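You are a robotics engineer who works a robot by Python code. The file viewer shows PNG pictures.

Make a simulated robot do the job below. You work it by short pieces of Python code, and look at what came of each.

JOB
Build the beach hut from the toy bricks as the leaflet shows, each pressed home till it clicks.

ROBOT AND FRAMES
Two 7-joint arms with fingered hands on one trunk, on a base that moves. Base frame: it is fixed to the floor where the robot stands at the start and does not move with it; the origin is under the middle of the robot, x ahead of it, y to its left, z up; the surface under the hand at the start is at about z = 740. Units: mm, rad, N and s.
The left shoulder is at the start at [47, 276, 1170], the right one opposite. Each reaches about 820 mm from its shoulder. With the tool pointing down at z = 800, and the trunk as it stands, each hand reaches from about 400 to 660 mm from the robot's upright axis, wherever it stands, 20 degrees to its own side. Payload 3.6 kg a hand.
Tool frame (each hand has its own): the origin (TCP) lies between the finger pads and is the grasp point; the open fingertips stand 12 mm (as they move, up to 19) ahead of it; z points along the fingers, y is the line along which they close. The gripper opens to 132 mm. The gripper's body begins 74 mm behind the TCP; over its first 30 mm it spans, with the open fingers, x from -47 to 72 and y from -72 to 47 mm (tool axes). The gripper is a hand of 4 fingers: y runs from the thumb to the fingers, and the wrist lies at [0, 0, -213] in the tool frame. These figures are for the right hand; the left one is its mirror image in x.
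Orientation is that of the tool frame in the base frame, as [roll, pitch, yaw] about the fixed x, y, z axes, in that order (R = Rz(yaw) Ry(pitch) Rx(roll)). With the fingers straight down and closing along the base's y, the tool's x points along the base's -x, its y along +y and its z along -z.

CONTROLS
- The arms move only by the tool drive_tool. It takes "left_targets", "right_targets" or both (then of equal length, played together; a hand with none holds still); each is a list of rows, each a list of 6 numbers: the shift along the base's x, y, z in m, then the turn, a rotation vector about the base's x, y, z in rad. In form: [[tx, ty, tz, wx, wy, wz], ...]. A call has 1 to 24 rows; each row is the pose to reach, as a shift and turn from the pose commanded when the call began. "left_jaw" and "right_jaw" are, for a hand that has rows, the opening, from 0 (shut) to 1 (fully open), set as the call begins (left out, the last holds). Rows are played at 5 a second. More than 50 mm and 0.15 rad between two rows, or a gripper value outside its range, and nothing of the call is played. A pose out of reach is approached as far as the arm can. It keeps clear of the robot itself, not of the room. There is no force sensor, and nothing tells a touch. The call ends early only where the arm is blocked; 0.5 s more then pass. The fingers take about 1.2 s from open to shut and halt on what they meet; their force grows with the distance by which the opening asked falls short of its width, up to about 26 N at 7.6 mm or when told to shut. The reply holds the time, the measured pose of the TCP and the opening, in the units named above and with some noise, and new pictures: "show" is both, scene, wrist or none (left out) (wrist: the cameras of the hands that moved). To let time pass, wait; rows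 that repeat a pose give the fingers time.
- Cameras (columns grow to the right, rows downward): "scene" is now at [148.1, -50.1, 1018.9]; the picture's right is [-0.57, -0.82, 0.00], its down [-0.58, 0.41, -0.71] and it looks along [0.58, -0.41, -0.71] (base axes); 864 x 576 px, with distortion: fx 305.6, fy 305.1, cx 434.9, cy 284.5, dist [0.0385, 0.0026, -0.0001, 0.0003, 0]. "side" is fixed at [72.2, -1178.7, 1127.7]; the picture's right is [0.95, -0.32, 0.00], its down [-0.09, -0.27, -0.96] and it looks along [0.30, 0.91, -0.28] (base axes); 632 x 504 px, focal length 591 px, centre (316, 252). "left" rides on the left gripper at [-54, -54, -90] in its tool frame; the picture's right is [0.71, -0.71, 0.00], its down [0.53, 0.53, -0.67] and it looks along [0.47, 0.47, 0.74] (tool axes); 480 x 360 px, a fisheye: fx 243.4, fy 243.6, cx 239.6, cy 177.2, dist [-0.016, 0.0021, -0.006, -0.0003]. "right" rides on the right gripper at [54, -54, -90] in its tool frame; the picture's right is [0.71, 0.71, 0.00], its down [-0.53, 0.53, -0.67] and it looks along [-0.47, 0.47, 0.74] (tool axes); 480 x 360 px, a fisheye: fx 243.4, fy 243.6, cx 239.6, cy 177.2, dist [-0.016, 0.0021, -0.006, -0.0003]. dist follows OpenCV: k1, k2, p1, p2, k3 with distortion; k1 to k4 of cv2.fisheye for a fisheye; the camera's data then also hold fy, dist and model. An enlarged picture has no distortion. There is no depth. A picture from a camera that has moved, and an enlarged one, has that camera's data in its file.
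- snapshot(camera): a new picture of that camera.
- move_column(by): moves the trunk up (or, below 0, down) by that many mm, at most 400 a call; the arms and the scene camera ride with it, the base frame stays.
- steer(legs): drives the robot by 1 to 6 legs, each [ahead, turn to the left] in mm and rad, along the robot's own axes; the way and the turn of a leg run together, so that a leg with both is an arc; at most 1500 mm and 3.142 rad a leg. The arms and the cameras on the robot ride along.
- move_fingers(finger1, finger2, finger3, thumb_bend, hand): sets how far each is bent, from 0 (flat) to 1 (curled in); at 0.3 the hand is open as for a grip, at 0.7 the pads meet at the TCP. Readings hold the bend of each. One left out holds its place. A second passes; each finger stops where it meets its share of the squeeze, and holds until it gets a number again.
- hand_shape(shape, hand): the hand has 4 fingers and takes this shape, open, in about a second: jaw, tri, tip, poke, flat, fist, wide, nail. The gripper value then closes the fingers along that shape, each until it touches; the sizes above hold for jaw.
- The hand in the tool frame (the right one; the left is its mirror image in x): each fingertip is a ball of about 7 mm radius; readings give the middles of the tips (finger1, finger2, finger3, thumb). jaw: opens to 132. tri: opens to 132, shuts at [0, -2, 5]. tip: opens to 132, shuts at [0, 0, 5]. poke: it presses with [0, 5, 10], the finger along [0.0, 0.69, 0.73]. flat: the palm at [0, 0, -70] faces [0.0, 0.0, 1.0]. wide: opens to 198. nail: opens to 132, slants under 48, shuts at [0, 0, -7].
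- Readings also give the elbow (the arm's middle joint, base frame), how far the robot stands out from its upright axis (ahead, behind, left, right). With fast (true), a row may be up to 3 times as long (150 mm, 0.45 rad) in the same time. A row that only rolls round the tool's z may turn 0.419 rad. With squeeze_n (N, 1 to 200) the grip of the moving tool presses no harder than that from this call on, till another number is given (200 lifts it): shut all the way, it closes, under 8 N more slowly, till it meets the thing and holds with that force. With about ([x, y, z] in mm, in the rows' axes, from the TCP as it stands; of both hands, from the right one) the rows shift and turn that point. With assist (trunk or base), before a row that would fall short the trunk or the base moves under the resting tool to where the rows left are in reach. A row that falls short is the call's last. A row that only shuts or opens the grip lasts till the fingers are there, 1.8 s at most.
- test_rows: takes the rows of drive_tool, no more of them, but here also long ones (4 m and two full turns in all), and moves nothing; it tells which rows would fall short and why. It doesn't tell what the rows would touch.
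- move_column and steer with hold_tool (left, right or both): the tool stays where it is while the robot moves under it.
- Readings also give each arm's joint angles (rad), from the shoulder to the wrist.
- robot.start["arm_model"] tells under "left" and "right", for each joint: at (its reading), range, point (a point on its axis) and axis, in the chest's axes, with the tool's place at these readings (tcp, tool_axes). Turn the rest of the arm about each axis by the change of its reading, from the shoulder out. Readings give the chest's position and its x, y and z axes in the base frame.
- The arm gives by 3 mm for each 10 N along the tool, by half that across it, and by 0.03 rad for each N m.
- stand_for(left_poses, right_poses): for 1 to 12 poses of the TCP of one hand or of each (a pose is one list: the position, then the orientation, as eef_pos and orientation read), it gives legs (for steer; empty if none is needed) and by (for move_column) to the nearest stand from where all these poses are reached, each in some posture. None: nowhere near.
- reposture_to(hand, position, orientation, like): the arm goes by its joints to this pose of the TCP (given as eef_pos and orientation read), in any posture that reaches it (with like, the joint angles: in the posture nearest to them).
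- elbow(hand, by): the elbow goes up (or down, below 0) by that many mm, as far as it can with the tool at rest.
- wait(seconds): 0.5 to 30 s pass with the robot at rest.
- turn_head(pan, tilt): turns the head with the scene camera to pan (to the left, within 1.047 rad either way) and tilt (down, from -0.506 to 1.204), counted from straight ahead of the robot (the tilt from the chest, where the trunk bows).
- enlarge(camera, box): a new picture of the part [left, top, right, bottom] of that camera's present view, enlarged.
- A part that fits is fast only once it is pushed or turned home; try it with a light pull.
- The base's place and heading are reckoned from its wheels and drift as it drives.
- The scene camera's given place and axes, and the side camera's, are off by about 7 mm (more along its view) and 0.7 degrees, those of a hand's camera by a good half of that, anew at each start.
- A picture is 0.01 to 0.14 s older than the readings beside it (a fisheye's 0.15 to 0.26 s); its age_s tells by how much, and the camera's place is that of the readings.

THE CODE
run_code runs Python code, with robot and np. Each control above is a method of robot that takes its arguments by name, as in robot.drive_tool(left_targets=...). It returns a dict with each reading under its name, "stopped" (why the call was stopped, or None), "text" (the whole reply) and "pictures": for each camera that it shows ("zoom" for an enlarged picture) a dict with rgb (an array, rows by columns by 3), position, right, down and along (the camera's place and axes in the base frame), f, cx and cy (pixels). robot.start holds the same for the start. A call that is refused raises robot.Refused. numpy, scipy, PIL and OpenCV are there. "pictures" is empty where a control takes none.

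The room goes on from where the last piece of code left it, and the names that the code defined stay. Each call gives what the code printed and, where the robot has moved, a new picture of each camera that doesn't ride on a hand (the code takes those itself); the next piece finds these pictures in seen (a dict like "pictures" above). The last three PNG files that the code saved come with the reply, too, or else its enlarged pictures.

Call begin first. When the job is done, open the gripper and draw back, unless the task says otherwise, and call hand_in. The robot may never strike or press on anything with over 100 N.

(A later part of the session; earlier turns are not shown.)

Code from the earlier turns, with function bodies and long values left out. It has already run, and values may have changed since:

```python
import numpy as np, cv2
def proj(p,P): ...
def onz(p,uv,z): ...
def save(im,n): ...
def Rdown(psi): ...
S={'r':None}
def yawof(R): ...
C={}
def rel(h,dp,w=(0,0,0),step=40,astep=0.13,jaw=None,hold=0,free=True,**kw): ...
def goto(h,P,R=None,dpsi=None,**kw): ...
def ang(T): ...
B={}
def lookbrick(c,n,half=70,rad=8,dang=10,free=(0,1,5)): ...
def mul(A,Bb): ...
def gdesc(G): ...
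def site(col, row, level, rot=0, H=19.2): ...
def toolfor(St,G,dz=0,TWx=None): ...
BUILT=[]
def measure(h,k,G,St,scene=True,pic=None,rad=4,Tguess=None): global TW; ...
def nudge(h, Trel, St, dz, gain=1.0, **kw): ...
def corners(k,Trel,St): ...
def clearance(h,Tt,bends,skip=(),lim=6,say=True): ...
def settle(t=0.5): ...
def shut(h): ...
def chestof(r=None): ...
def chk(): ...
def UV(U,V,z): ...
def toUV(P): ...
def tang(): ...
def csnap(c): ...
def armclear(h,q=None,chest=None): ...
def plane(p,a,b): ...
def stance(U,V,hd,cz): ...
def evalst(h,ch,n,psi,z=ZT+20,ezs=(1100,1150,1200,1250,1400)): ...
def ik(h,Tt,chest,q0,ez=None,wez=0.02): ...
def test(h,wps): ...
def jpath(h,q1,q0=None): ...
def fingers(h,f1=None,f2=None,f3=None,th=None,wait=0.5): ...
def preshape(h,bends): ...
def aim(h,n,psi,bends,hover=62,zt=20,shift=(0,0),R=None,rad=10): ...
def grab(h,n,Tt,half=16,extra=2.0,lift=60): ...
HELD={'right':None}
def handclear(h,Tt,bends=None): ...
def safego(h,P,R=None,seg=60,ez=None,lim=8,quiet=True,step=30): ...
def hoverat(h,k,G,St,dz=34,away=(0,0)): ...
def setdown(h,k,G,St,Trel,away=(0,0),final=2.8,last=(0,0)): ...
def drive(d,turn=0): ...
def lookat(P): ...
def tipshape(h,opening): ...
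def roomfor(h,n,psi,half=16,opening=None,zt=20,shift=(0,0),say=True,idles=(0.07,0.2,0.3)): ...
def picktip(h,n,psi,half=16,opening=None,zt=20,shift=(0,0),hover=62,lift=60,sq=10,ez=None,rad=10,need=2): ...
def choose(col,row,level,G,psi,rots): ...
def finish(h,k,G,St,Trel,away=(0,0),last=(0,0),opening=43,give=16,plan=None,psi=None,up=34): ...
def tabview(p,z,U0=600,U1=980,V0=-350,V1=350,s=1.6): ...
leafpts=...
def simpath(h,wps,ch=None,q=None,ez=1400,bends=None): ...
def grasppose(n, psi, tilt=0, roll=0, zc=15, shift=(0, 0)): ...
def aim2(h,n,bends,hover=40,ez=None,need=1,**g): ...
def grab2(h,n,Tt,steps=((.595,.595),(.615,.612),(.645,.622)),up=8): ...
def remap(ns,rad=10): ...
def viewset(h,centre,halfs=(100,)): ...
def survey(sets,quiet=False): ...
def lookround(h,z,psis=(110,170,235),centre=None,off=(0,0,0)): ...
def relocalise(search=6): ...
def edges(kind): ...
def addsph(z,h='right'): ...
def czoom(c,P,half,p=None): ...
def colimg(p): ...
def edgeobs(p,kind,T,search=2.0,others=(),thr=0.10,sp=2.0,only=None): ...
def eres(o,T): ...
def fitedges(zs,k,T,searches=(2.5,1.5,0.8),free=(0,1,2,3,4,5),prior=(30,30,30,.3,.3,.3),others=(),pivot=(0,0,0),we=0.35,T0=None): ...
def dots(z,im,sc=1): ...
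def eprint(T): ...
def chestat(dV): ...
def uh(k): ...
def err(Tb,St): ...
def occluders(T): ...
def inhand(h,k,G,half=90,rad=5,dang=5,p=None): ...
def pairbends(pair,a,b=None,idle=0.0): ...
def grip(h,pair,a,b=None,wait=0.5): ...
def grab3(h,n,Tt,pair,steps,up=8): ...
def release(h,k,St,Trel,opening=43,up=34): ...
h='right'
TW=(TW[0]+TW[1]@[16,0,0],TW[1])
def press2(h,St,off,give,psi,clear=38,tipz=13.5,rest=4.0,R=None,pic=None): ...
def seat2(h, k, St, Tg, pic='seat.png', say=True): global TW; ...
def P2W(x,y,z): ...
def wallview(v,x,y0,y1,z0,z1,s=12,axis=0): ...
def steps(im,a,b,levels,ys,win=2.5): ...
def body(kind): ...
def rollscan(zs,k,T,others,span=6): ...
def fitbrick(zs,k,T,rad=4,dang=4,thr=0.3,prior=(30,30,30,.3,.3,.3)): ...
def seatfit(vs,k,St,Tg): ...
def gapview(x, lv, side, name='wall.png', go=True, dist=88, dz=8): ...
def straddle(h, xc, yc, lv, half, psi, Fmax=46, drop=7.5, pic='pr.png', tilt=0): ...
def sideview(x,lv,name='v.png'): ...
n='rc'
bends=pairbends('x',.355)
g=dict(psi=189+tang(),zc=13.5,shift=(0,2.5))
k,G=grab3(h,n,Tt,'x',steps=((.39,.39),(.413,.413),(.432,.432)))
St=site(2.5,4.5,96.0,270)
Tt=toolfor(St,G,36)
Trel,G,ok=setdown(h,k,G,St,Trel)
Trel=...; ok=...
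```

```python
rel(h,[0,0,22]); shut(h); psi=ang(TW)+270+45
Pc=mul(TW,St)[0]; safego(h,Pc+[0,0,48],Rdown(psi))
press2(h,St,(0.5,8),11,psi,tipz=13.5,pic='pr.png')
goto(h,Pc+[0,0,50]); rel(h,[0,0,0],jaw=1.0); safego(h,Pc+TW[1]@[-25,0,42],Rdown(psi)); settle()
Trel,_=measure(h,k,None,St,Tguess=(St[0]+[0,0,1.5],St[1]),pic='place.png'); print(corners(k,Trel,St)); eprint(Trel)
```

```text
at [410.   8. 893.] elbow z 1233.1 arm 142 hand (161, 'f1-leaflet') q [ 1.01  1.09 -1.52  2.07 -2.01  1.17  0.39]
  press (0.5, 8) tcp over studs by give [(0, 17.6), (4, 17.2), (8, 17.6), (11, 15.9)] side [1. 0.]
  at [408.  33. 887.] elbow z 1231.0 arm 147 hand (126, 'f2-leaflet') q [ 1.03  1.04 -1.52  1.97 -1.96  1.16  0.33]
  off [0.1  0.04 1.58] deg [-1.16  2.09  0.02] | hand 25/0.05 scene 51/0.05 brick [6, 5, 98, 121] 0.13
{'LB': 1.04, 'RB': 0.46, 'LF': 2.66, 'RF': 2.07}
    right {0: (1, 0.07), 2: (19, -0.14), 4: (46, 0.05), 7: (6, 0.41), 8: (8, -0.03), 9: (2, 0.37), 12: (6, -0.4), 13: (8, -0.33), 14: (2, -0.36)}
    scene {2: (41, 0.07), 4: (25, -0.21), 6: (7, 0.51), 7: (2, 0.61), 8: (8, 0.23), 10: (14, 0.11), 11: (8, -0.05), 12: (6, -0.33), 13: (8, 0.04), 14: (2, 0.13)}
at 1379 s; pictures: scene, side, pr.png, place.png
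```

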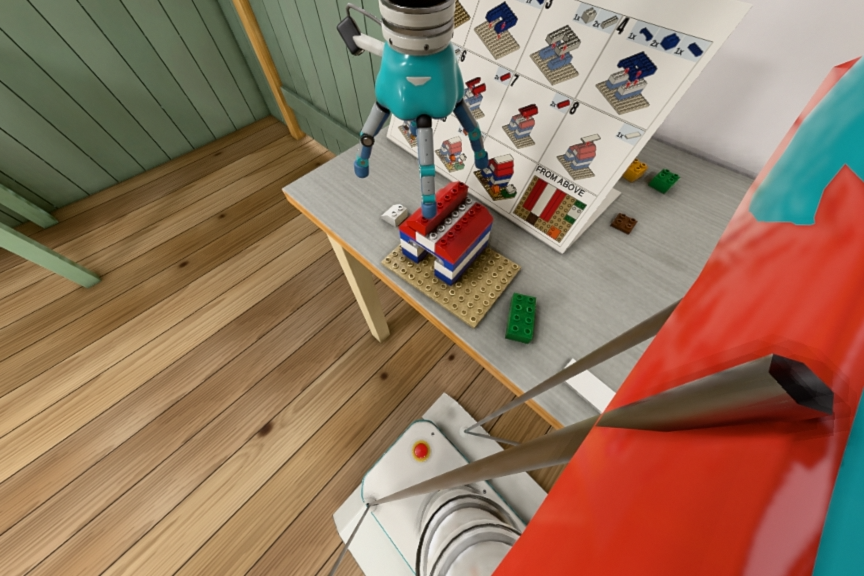

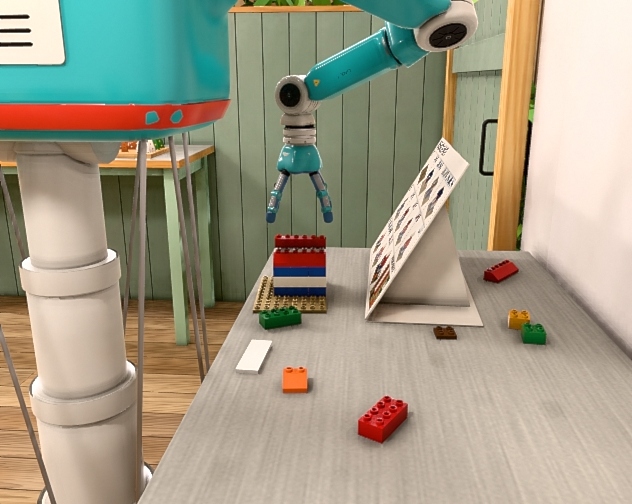

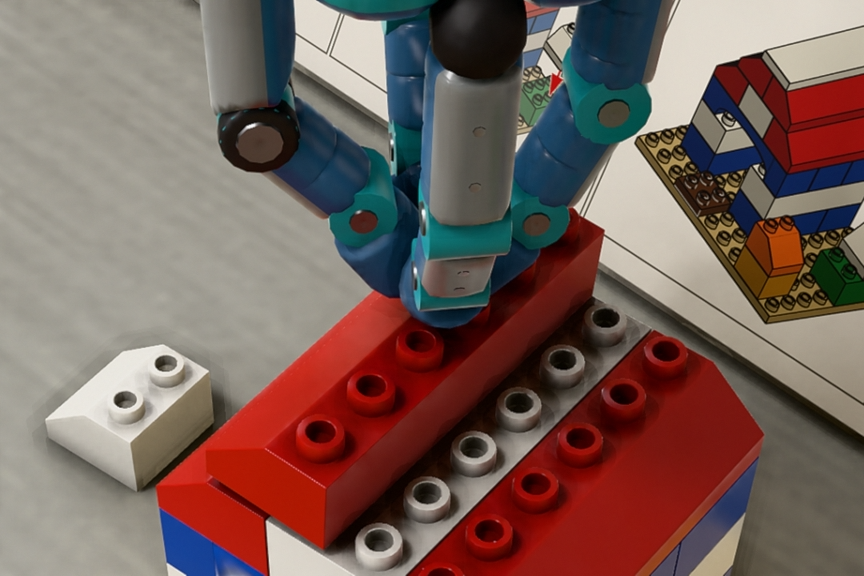

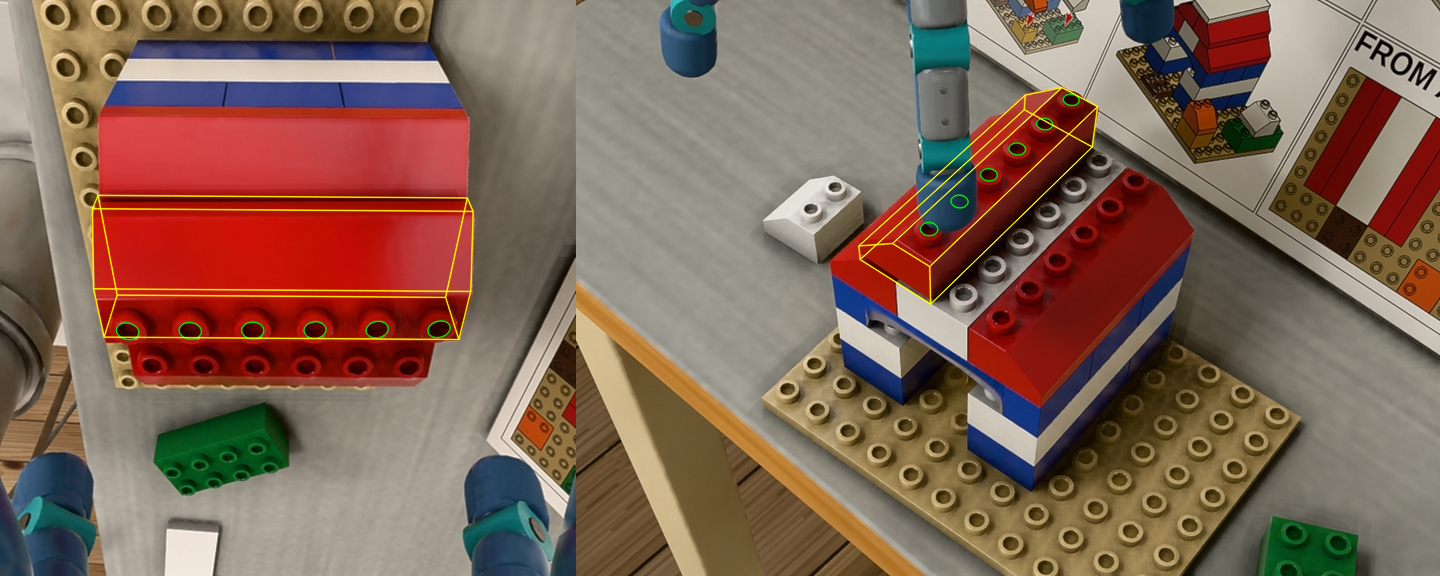

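```python
shut(h)
press2(h,St,(-0.5,-24),15,psi,tipz=13.5,rest=3)
press2(h,St,(-0.5,8),16,psi,tipz=13.5,rest=1)
goto(h,Pc+[0,0,50]); rel(h,[0,0,0],jaw=1.0); safego(h,Pc+TW[1]@[-25,0,42],Rdown(psi)); settle()
Trel,_=measure(h,k,None,St,Tguess=(St[0]+[0,0,.5],St[1]),pic='place.png'); print(corners(k,Trel,St)); eprint(Trel)
```

```text
press (-0.5, -24) tcp over studs by give [(0, 16.6), (4, 16.4), (8, 14.9), (15, 13.7)] side [-0.4 -1.4]
  press (-0.5, 8) tcp over studs by give [(0, 15.4), (4, 15.2), (8, 15.0), (16, 14.2)] side [ 1.1 -0.8]
  at [408.  33. 887.] elbow z 1232.6 arm 148 hand (126, 'f2-leaflet') q [ 1.04  1.04 -1.54  1.97 -1.96  1.14  0.33]
  off [ 0.26  0.08 -0.12] deg [ 0.02 -0.66  0.04] | hand 32/0.05 scene 49/0.03 brick [6, 5, 98, 103] 0.11
{'LB': -0.2, 'RB': -0.02, 'LF': -0.22, 'RF': -0.04}
    right {2: (22, 0.02), 4: (46, 0.03), 7: (6, 0.4), 8: (8, -0.08), 9: (1, 0.36), 12: (6, -0.4), 13: (8, -0.34), 14: (1, -0.45)}
    scene {2: (41, 0.08), 4: (7, 0.05), 6: (7, 0.51), 7: (2, 0.6), 8: (8, 0.1), 10: (14, 0.29), 11: (8, 0.07), 12: (6, 0.39), 13: (8, -0.08), 14: (2, 0.07)}
at 1403 s; pictures: scene, side, place.png
```

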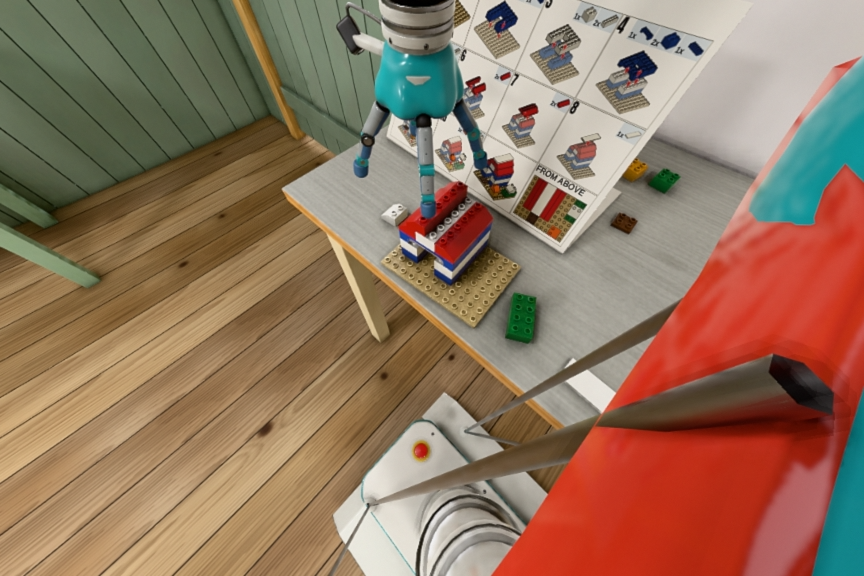

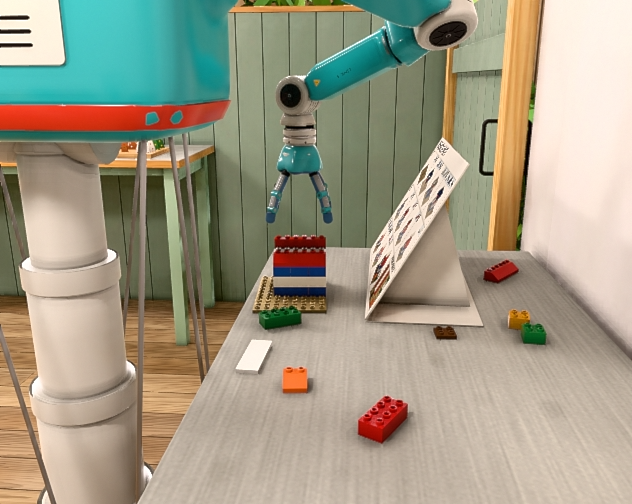

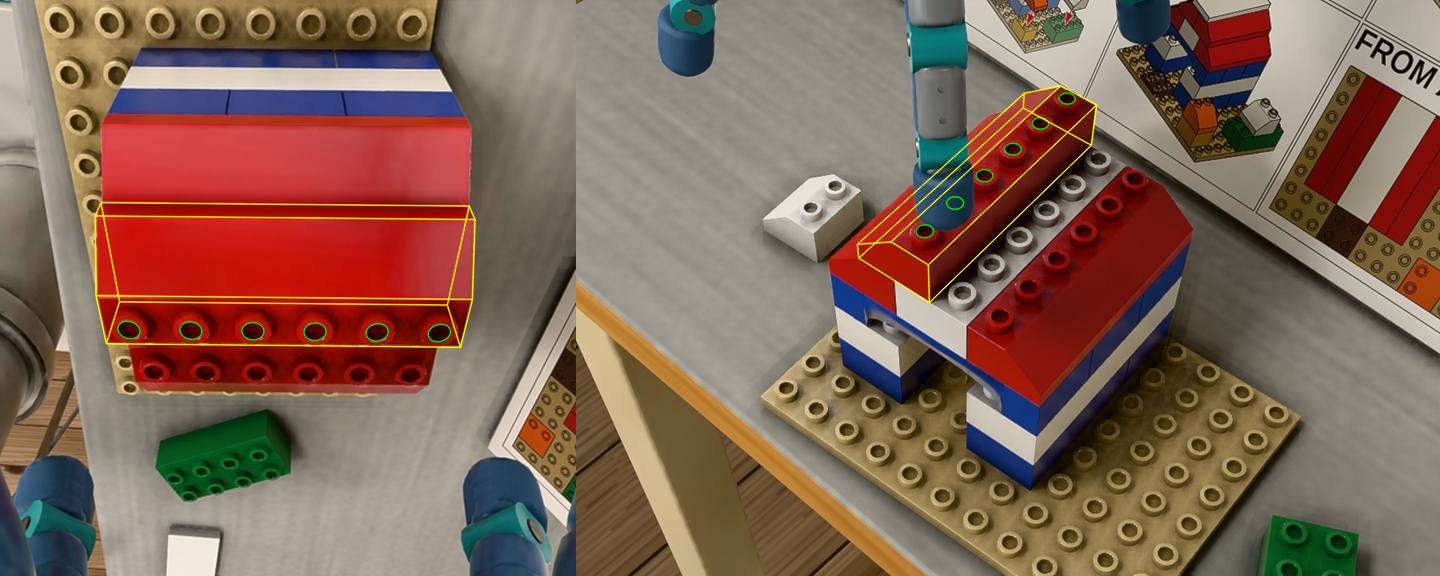

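```python
BUILT.append((k,St))
print(S['r']['chest position'],S['r']['right_joint angles'])
n='rd'
for pair,ps in (('x',53),('x',233),('y',323)):
    bends=pairbends(pair,.355); g=dict(psi=ps+tang(),zc=13.5,shift=(0,2.5)); Tt=grasppose(n,**g)
    print(pair,ps); clearance(h,Tt,bends,skip=[n],lim=30)
    for dV in (190,):
        wps=[(UV(520,120,1000),Rdown(260)),(UV(600,120,1085),Tt[1]),(UV(700,120,1085),Tt[1]),(UV(795,120,1085),Tt[1]),(UV(802,120,950),Tt[1]),(UV(805,120,850),Tt[1]),Tt]
        simpath(h,wps,ch=chestat(dV),ez=1300,bends=bends)
```

```text
[12.5, -357.7, 1283.2] [1.044, 1.044, -1.538, 1.974, -1.962, 1.138, 0.335]
x 53
  clearance {'f1': (5.7, 'table'), 'f2': (7.8, 'leaflet'), 'f3': (5.7, 'table'), 'th': (23.0, 'table')}
   [ 520.  120. 1000.] miss 0.0 elbow [ 729.  -61. 1300.] [ 0.46  1.62 -0.79  2.43 -1.79  1.29 -0.8 ] arm 100 hand (63, 'f2-leaflet')
   [ 600.  120. 1085.] miss 68.1 elbow [ 716. -106. 1387.] [ 2.34  1.95 -2.54  2.48 -1.75  1.36 -2.97] arm 113 hand (87, 'th-leaflet')
   [ 700.  120. 1085.] miss 60.6 elbow [ 623.  -38. 1506.] [-0.45  2.54 -0.68  1.98 -2.83 -0.48 -2.23] arm 97 hand (74, 'f1-leaflet')
   [ 795.  120. 1085.] miss 105.5 elbow [ 626.  -19. 1494.] [-0.58  2.54 -0.56  1.63 -2.83 -0.7  -1.85] arm 55 hand (33, 'th-wall')
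   [802. 120. 950.] miss 37.8 elbow [ 644.   34. 1422.] [-1.12  2.54 -0.25  1.61 -2.83 -0.43 -2.03] arm 59 hand (26, 'th-wall')
   [805. 120. 850.] miss 127.4 elbow [ 691.  -34. 1403.] [-1.12  2.25 -0.13  1.74 -2.83 -0.15 -1.99] arm 38 hand (23, 'th-wall')
   [808. 122. 757.] miss 12.0 elbow [ 681.   48. 1219.] [ 0.95  1.16 -2.54  1.01 -2.83 -0.42 -2.24] arm 35 hand (8, 'f2-leaflet')
x 233
  clearance {'f1': (5.7, 'table'), 'f2': (23.0, 'table'), 'f3': (5.7, 'table'), 'th': (7.8, 'leaflet')}
   [ 520.  120. 1000.] miss 0.0 elbow [ 729.  -61. 1300.] [ 0.46  1.62 -0.79  2.43 -1.79  1.29 -0.8 ] arm 100 hand (63, 'f2-leaflet')
   [ 600.  120. 1085.] miss 0.0 elbow [ 733. -137. 1300.] [-0.34  1.6   0.35  2.27 -1.52  1.56 -0.35] arm 96 hand (87, 'f2-leaflet')
   [ 700.  120. 1085.] miss 0.0 elbow [ 731. -168. 1300.] [-0.6   1.56  0.57  1.98 -1.53  1.56 -0.72] arm 98 hand (74, 'f3-leaflet')
   [ 795.  120. 1085.] miss 0.0 elbow [ 731. -162. 1300.] [-0.56  1.57  0.52  1.64 -1.53  1.56 -1.05] arm 57 hand (33, 'f2-wall')
   [802. 120. 950.] miss 0.0 elbow [ 733. -125. 1300.] [-0.23  1.66 -0.29  1.54 -1.45  1.06 -1.09] arm 50 hand (26, 'f2-wall')
   [805. 120. 850.] miss 0.0 elbow [ 721.  -23. 1300.] [ 0.95  1.56 -2.01  1.36 -0.98  0.55 -1.32] arm 47 hand (23, 'f2-wall')
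   [808. 122. 757.] miss 1.2 elbow [ 682.   48. 1222.] [ 0.95  1.17 -2.46  1.01 -0.01  0.42 -1.97] arm 34 hand (8, 'th-leaflet')
y 323
  clearance {'f1': (7.8, 'leaflet'), 'f2': (5.7, 'table'), 'f3': (23.0, 'table'), 'th': (5.7, 'table')}
   [ 520.  120. 1000.] miss 0.0 elbow [ 729.  -61. 1300.] [ 0.46  1.62 -0.79  2.43 -1.79  1.29 -0.8 ] arm 100 hand (83, 'f2-leaflet')
   [ 600.  120. 1085.] miss 0.0 elbow [ 733. -137. 1300.] [-0.34  1.6   0.35  2.27 -1.52  1.56 -1.92] arm 96 hand (87, 'f3-leaflet')
   [ 700.  120. 1085.] miss 0.0 elbow [ 731. -168. 1300.] [-0.6   1.56  0.57  1.98 -1.53  1.56 -2.29] arm 98 hand (74, 'th-leaflet')
   [ 795.  120. 1085.] miss 0.0 elbow [ 731. -162. 1300.] [-0.56  1.57  0.52  1.64 -1.53  1.56 -2.62] arm 57 hand (33, 'f3-wall')
   [802. 120. 950.] miss 0.0 elbow [ 733. -125. 1300.] [-0.23  1.66 -0.29  1.54 -1.45  1.06 -2.66] arm 50 hand (26, 'f3-wall')
   [805. 120. 850.] miss 0.0 elbow [ 721.  -23. 1300.] [ 0.95  1.56 -2.01  1.36 -0.98  0.55 -2.89] arm 47 hand (23, 'f3-wall')
   [808. 122. 757.] miss 2.4 elbow [ 707.  -14. 1208.] [ 0.6   1.3  -1.7   1.04 -0.98  0.55 -2.97] arm 38 hand (8, 'f1-leaflet')
at 1403 s; pictures: none, as the robot has not moved
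```

```python
p=csnap('scene'); print(toUV(onz(p,[[97,283],[57,228],[300,138]],0)).round(0))
L=toUV(leafpts); m=(L[:,0]>700); print(L[m].min(0).round(0),L[m].max(0).round(0))
m=(L[:,2]<800)&(L[:,0]>640); print(L[m].min(0).round(0),L[m].max(0).round(0))
z=czoom('side',UV(740,60,800),95); uv=proj(z,leafpts[::7]); im=z['rgb'].copy()
for u in uv: cv2.circle(im,(int(u[0]),int(u[1])),1,(255,0,255),-1)
save(cv2.resize(np.hstack([z['rgb'],im]),None,fx=1.3,fy=1.3),'v.png')
```

```text
[[-260. 1261.   -0.]
 [-262. 1681.   -0.]
 [ 867. 1497.   -0.]]
[ 700. -153.  741.] [736. 268. 812.]
[ 640. -153.  741.] [736. 268. 798.]
at 1403 s; pictures: v.png
```

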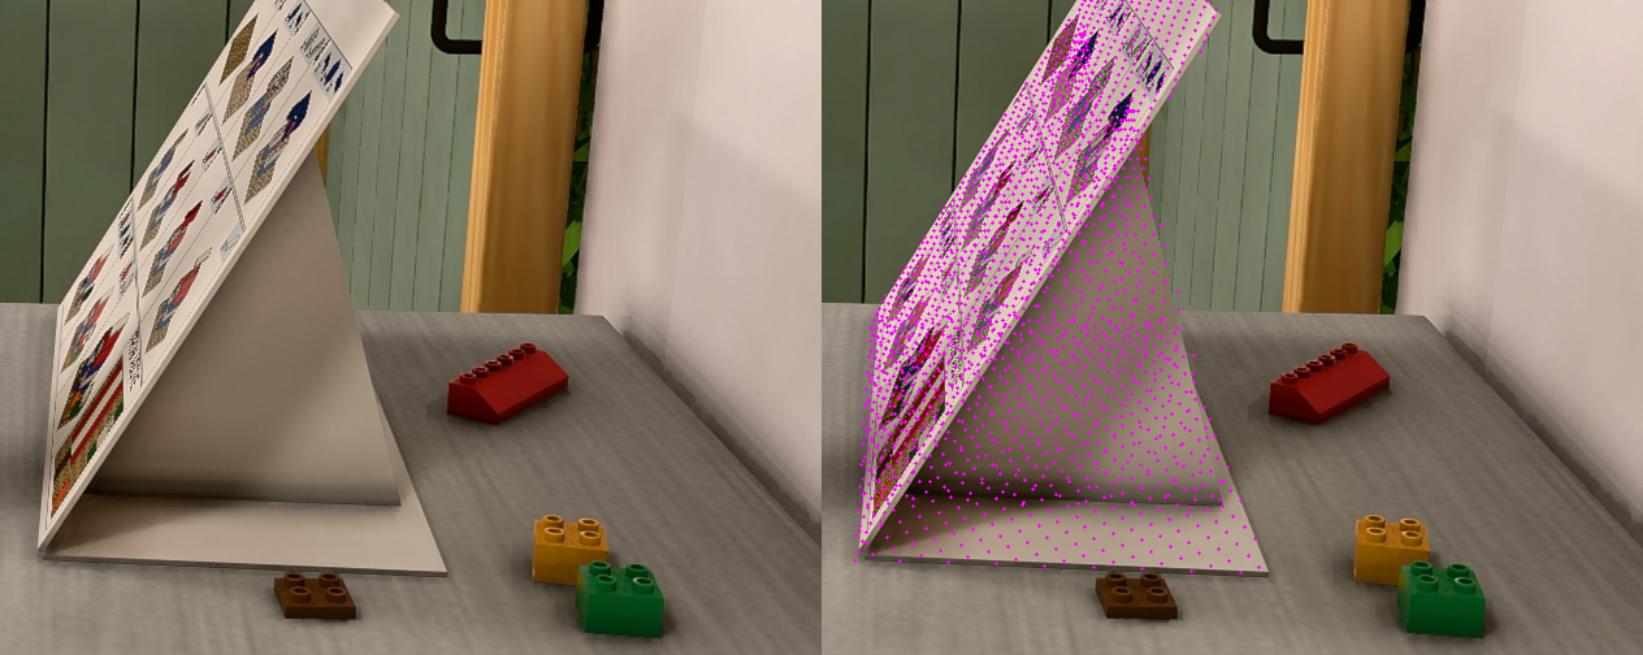

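```python
bends=pairbends('x',.355,idle=0.3); g=dict(psi=233+tang(),zc=13.5,shift=(0,2.5)); Tt=grasppose(n,**g)
clearance(h,Tt,bends,skip=[n],lim=30)
safego(h,UV(430,60,930)); safego(h,UV(530,150,1010),Tt[1],ez=1290); preshape(h,bends)
drive(185); lookat(UV(450,-20,770)); relocalise()
Tt=grasppose(n,**g)
safego(h,UV(600,125,1085),Tt[1],ez=1310); safego(h,UV(795,122,1085),ez=1310,seg=50)
safego(h,UV(803,122,930),ez=1300,seg=40); settle()
save(cv2.resize(csnap(h)['rgb'],None,fx=2,fy=2),'hand.png')
```

```text
clearance {'f1': (5.7, 'table'), 'f2': (6.0, 'table'), 'f3': (5.7, 'table'), 'th': (6.0, 'table')}
  at [430.  60. 930.] elbow z 1260.2 arm 175 hand (126, 'f2-leaflet') q [ 1.11  1.12 -1.49  1.95 -1.82  1.18  0.21]
  at [ 530.  150. 1010.] elbow z 1326.9 arm 143 hand (83, 'f2-leaflet') q [ 1.39  1.23 -1.62  1.59 -1.44  1.2  -0.36]
base UV [ 136. -145.] heading 88.2
[ 529.  147. 1009.] elbow [ 715.  -34. 1351.] 115
  drift at plate [-0.6 -0.2  0. ] 0.07 41 0.04 z 749.5
base UV [ 136. -144.] heading 88.1
  at [ 601.  125. 1085.] elbow z 1392.2 arm 111 hand (69, 'f2-leaflet') q [ 1.36  2.   -1.55  2.31 -1.43  1.24 -0.4 ]
  at [ 795.  122. 1085.] elbow z 1389.5 arm 56 hand (53, 'f2-wall') q [ 1.22  2.04 -1.61  1.69 -1.23  1.21 -1.14]
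  at [803. 122. 930.] elbow z 1340.8 arm 50 hand (39, 'th-leaflet') q [ 0.96  1.78 -1.77  1.54 -1.19  0.78 -1.18]
at 1423 s; pictures: scene, side, hand.png
```

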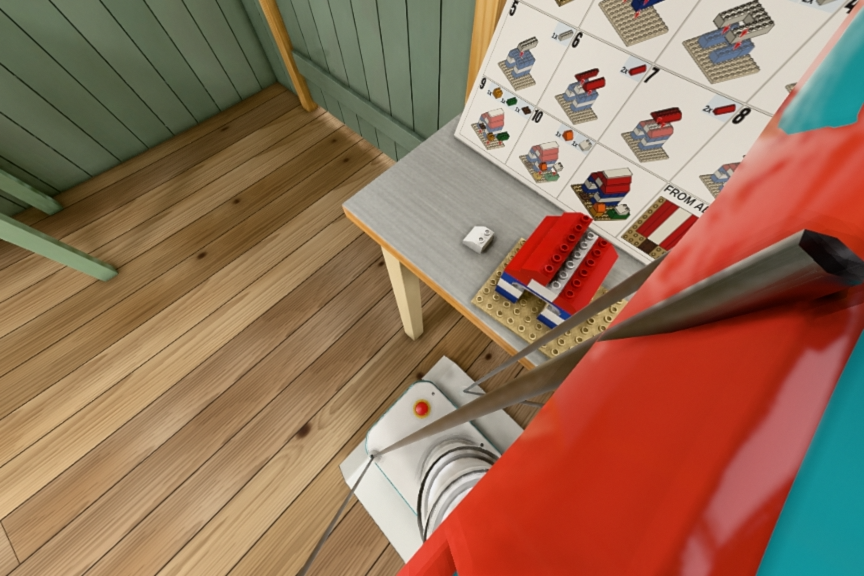

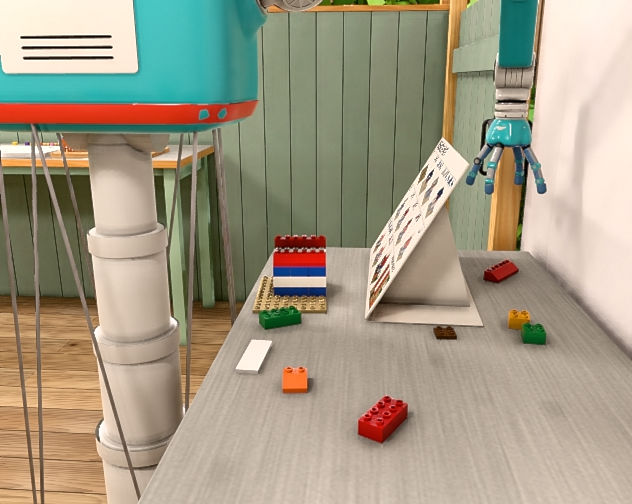

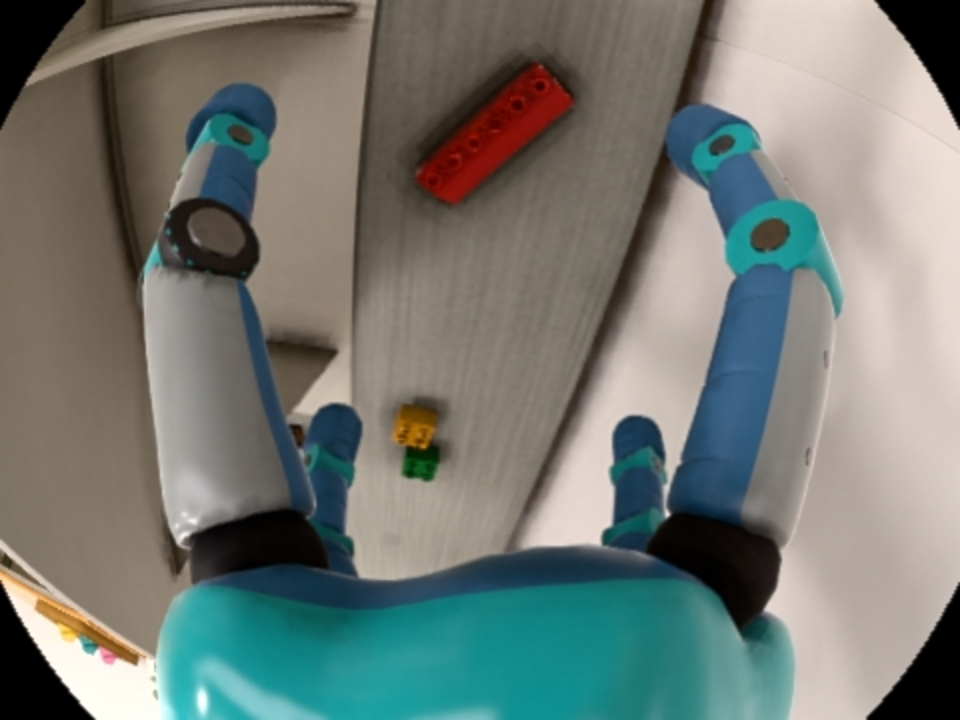

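```python
safego(h,UV(806,122,850),ez=1290,seg=40); settle()
T2,z=lookbrick(h,n,half=60,rad=14,dang=10); print((T2[0]-B[n][1][0]).round(1)); B[n]=(B[n][0],T2)
Tt=aim2(h,n,bends,hover=40,ez=1260,**g)
q,e,PP=ik(h,Tt,chestof(),S['r']['right_joint angles']); print(e,q.round(2),armclear(h,q)); test(h,[Tt])
```

```text
at [806. 122. 850.] elbow z 1288.1 arm 47 hand (42, 'f2-wall') q [ 0.81  1.58 -1.78  1.36 -1.1   0.63 -1.25]
rd score 0.75 6 [ 802.46 -186.71  762.4 ] [ 0.    0.   32.52] err 0.19
[-0.1 -3.9  0. ]
  at [809. 118. 797.] elbow z 1243.6 arm 43 hand (39, 'f2-wall') q [ 0.69  1.44 -1.74  1.19 -1.01  0.58 -1.34]
rd score 0.72 6 [ 801.46 -187.57  762.4 ] [ 0.    0.   32.51] err 0.21
  clearance {'f1': (5.7, 'table'), 'f2': (6.0, 'table'), 'f3': (5.7, 'table'), 'th': (6.0, 'table')}
0.0002816277086549835 [ 0.61  1.31 -1.7   1.03 -0.95  0.57 -1.43] {'upper': (143, 149), 'elbow': (116, 122), 'fore': (39, 50), 'wrist': (59, 43), 'hand': (73, 57)}
every row is in reach
right fingertips at the last pose, as now bent (base frame): [[855.0, -150.0, 750.0], [839.0, -246.0, 751.0], [747.0, -219.0, 752.0], [762.0, -124.0, 750.0]]
at 1428 s; pictures: scene, side, pick.png
```

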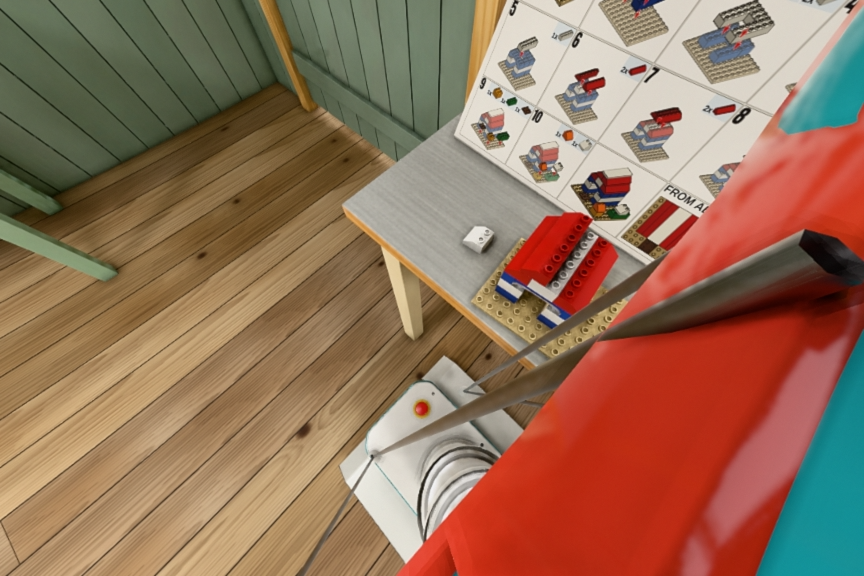

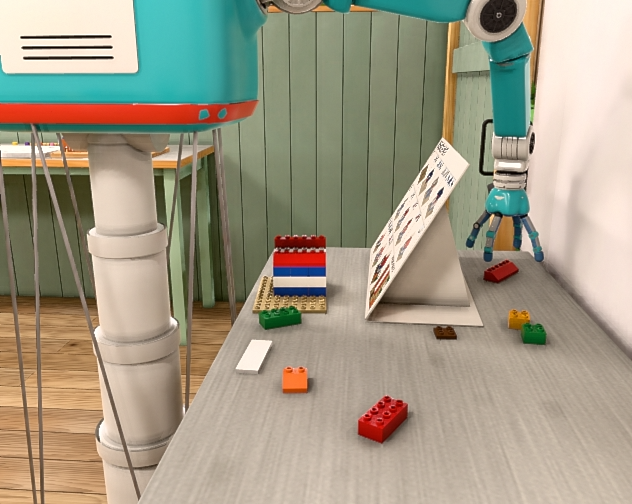

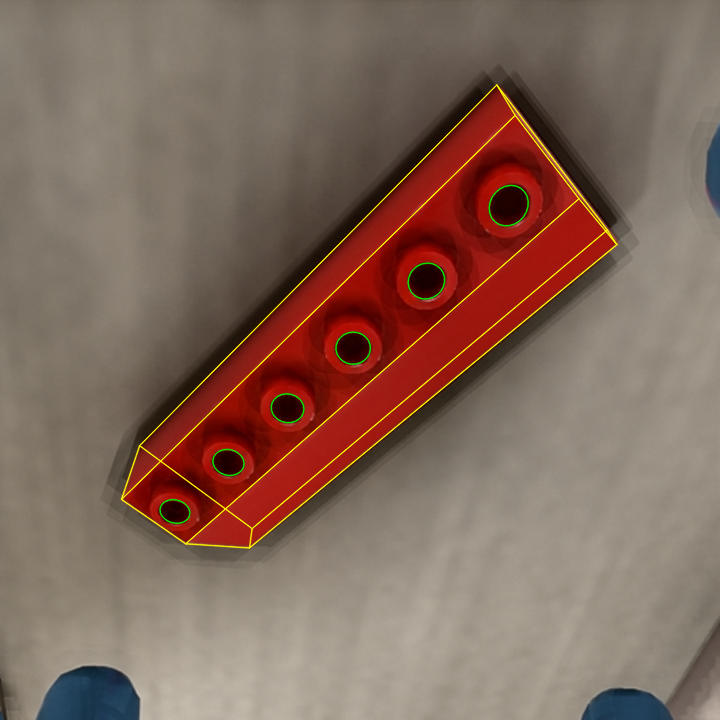

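```python
k,G=grab3(h,n,Tt,'x',steps=((.39,.39),(.413,.413),(.432,.432)))
assert np.abs(gdesc(G)[2]).max()<3
safego(h,C[h][0]+[0,0,40],step=12); safego(h,UV(806,118,930),seg=45,ez=1240,step=22)
G,z,Tb,nn,e=inhand(h,k,G); print(gdesc(G),nn,e); HELD[h]=(k,G)
safego(h,UV(800,120,1090),seg=45,ez=1300,step=22)
```

```text
before (array([-0.29,  2.74, -3.63]), 'tilt', array([ 0.08, -0.01]), 'yaw -0.34') [6, 170] 0.08
fingers 74.5 [0.42, 0.3, 0.42, 0.31] [[52.1, 0.5, 4.9], [0.2, 71.4, 5.7], [-51.9, -0.1, 6.5], [0.2, -71.9, 6.2]]
  in hand (array([ 0.1 ,  2.54, -3.83]), 'tilt', array([0.05, 0.55]), 'yaw -0.33') [6, 152] 0.06 level [ 0.1  -0.54 32.45]
  at [809. 118. 805.] elbow z 1254.7 arm 44 hand (24, 'th-leaflet') q [ 0.73  1.46 -1.78  1.22 -1.01  0.57 -1.33]
  at [806. 118. 930.] elbow z 1340.1 arm 45 hand (39, 'f2-wall') q [ 0.93  1.78 -1.74  1.53 -1.18  0.78 -1.18]
(array([-0.21,  3.28, -2.83]), 'tilt', array([0.63, 0.03]), 'yaw -0.09') [6, 150] [0.02563677]
  at [ 800.  120. 1090.] elbow z 1395.9 arm 49 hand (42, 'f2-wall') q [ 1.1   2.05 -1.49  1.67 -1.21  1.22 -1.16]
at 1444 s; pictures: scene, side, pick.png
```

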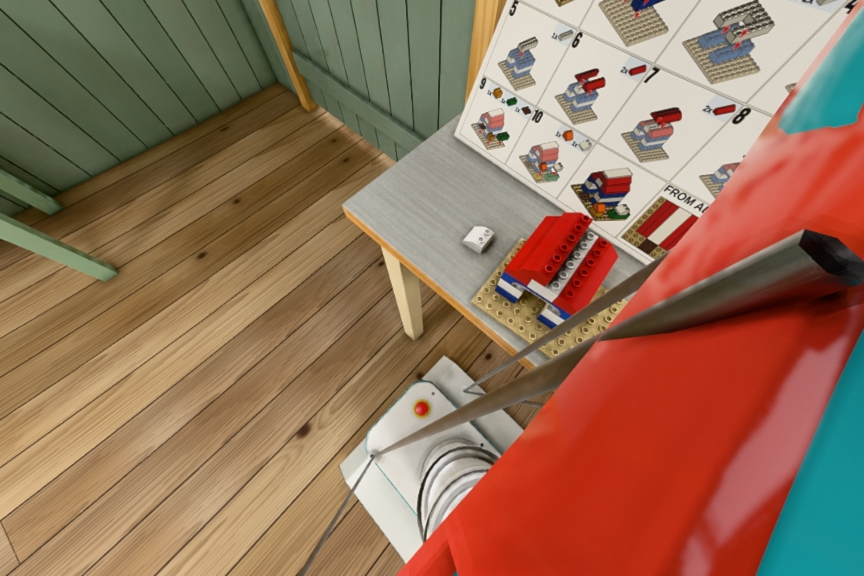

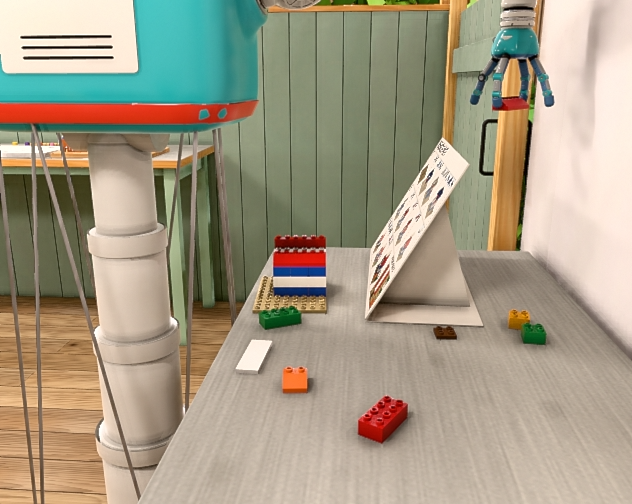

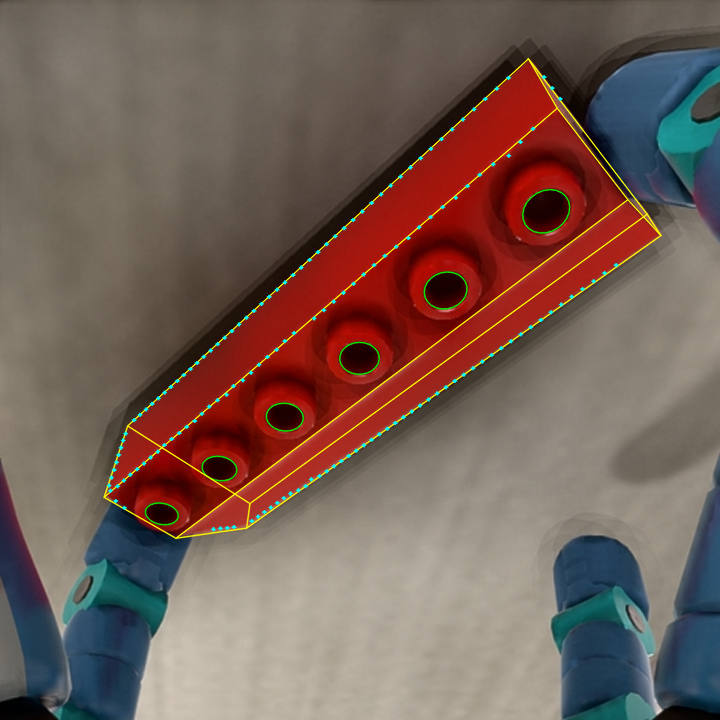

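```python
safego(h,UV(600,130,1090),ez=1310,seg=50,step=25); safego(h,UV(530,150,1010),ez=1290,step=25)
drive(-185); lookat(UV(430,-60,770)); relocalise()
St=site(4.5,4.5,96.0,90); Tt=toolfor(St,G,36); print(yawof(Tt[1]))
safego(h,UV(440,50,930),Tt[1],step=25)
Trel,G=hoverat(h,k,G,St,dz=34,away=(4,0)); eprint(Trel)
```

```text
at [ 600.  130. 1090.] elbow z 1392.8 arm 92 hand (55, 'f2-wall') q [ 1.21  1.98 -1.38  2.29 -1.4   1.25 -0.39]
  at [ 530.  150. 1010.] elbow z 1347.6 arm 110 hand (72, 'f2-leaflet') q [ 1.18  1.67 -1.51  2.33 -1.68  1.15 -0.02]
base UV [ 130. -326.] heading 88.1
[ 530.  152. 1010.] elbow [ 656.  -99. 1302.] 143
  drift at plate [-0.9  0.8  0. ] 0.06 59 0.04 z 749.6
base UV [ 131. -326.] heading 88.0
163.98977978118194
  at [440.  50. 930.] elbow z 1258.9 arm 154 hand (86, 'f2-leaflet') q [ 1.1   1.17 -1.48  1.99 -1.81  1.18  0.98]
  at [413. -24. 930.] elbow z 1253.8 arm 165 hand (125, 'f1-leaflet') q [ 1.07  1.19 -1.52  2.26 -1.96  1.22  1.24]
  at [412. -24. 876.] elbow z 1222.5 arm 137 hand (119, 'f1-leaflet') q [ 0.99  1.1  -1.58  2.14 -2.07  1.15  1.24]
  off [ 1.93 -0.15 33.97] deg [ 0.71 -0.36  0.4 ] | hand 19/0.03 scene 43/0.04 brick [6, 6, 146, 133] 0.17
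  in hand (array([ 0.38,  2.09, -4.13]), 'tilt', array([0.07, 0.67]), 'yaw -0.45')
fingers 74.5 [0.42, 0.3, 0.42, 0.31] [[52.1, 0.5, 4.9], [0.2, 71.4, 5.7], [-51.9, -0.1, 6.5], [0.2, -71.9, 6.2]]
  clearance {'f1': (7.6, 'built10'), 'f3': (7.2, 'built13')}
    right {1: (42, -0.49), 2: (46, 0.0), 4: (44, 0.08), 6: (8, 0.43), 7: (2, 0.39), 8: (4, 0.23)}
    scene {0: (46, 0.17), 2: (21, -0.46), 4: (46, 0.06), 5: (6, -0.28), 8: (4, 0.03), 9: (2, 0.17), 13: (6, -0.1), 14: (2, -0.2)}
at 1462 s; pictures: scene, side, place.png
```

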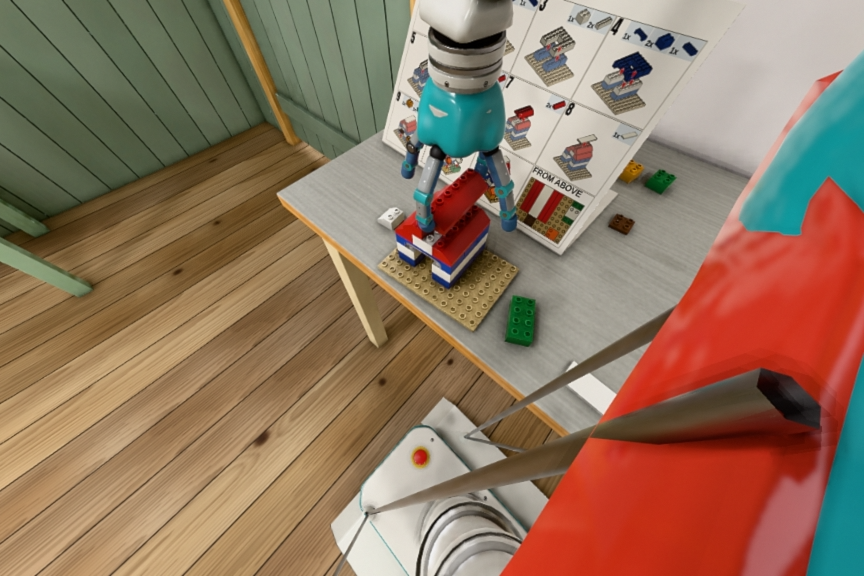

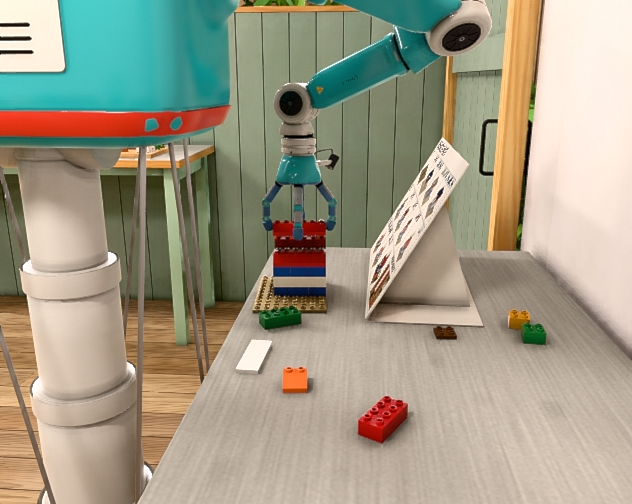

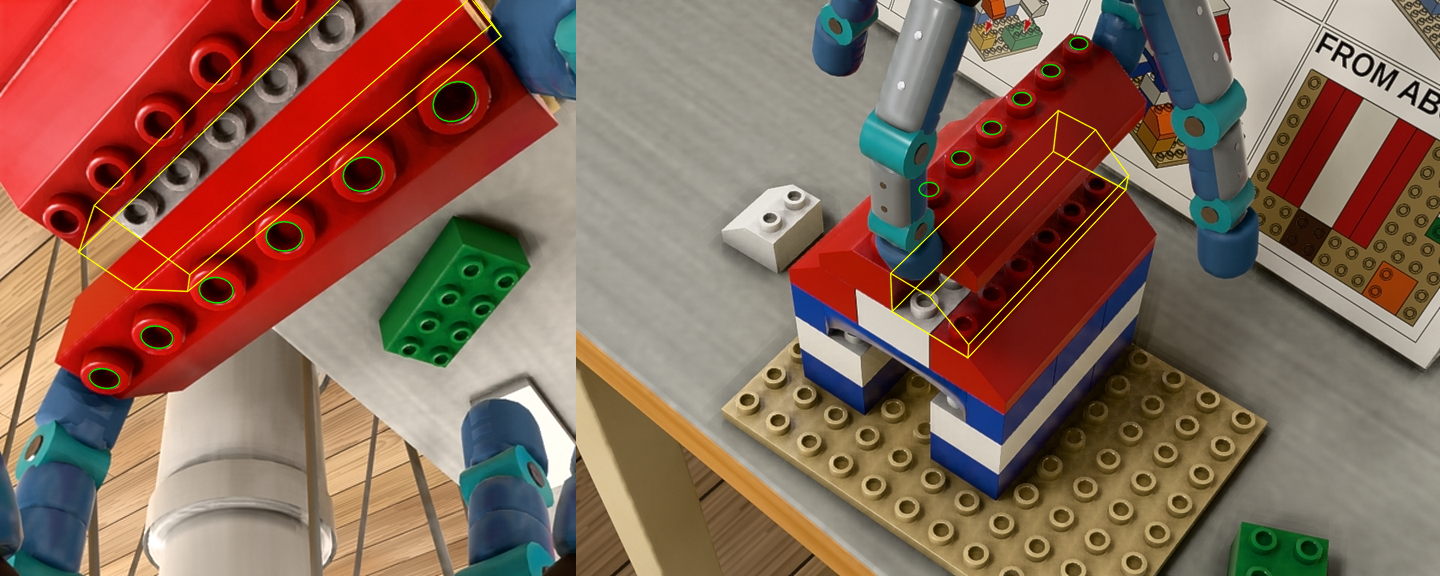

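```python
nudge(h,Trel,(St[0]+[3,0,0],St[1]),23); Trel,G=measure(h,k,G,St)
nudge(h,Trel,(St[0]+[2.2,0,0],St[1]),14); Trel,G=measure(h,k,G,St); print(gdesc(G))
Trel,G,ok=setdown(h,k,G,St,Trel,away=(1.5,0),last=(0.3,0)); print(ok,gdesc(G)); eprint(Trel)
if ok:
    Trel,ok=release(h,k,St,Trel,opening=108,up=30); print(ok); eprint(Trel)
```

```text
off [ 3.47  0.79 24.31] deg [ 0.24 -0.22 -0.16] | hand 20/0.04 scene 39/0.04 brick [6, 6, 147, 133] 0.10
  off [ 2.59 -0.32 13.67] deg [-0.14  0.24 -0.18] | hand 10/0.02 scene 43/0.04 brick [6, 6, 109, 136] 0.08
(array([ 0.23,  2.28, -3.82]), 'tilt', array([0.1, 0.5]), 'yaw -0.29')
  off [ 1.88 -0.25  8.56] deg [-0.26 -0.22  0.09] | hand 10/0.02 scene 42/0.04 brick [6, 5, 101, 135] 0.04
  off [-0.3  -0.23  7.47] deg [ 0.11 -0.05  0.05] | hand 10/0.03 scene 45/0.03 brick [6, 6, 97, 137] 0.04
  off [0.02 0.01 3.85] deg [ 0.12  0.25 -0.05] | hand 10/0.03 scene 42/0.03 brick [6, 6, 96, 129] 0.05
True (array([ 0.07,  2.31, -3.9 ]), 'tilt', array([0.51, 0.5 ]), 'yaw -0.21')
    right {2: (46, 0.04), 4: (44, -0.03), 7: (2, 0.39), 8: (4, 0.24)}
    scene {0: (46, 0.02), 2: (24, -0.13), 4: (43, -0.8), 5: (5, 0.05), 8: (3, 0.09), 9: (2, -0.05), 13: (4, -0.55), 14: (2, -0.39)}
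  off [-0.03 -0.    3.8 ] deg [ 0.04  0.31 -0.08] | hand 33/0.05 scene 42/0.04 brick [6, 6, 101, 150] 0.09
  corners {'RF': 3.73, 'LF': 3.82, 'RB': 3.79, 'LB': 3.88}
True
    right {2: (46, 0.01), 4: (45, -0.1), 7: (2, 0.38), 8: (8, 0.34)}
    scene {0: (46, -0.0), 2: (24, -0.13), 4: (44, -0.8), 5: (14, -0.14), 6: (1, 0.39), 8: (8, 0.13), 9: (2, 0.02), 12: (1, -0.5), 13: (8, -0.51), 14: (2, -0.37)}
at 1471 s; pictures: scene, side, place.png
```

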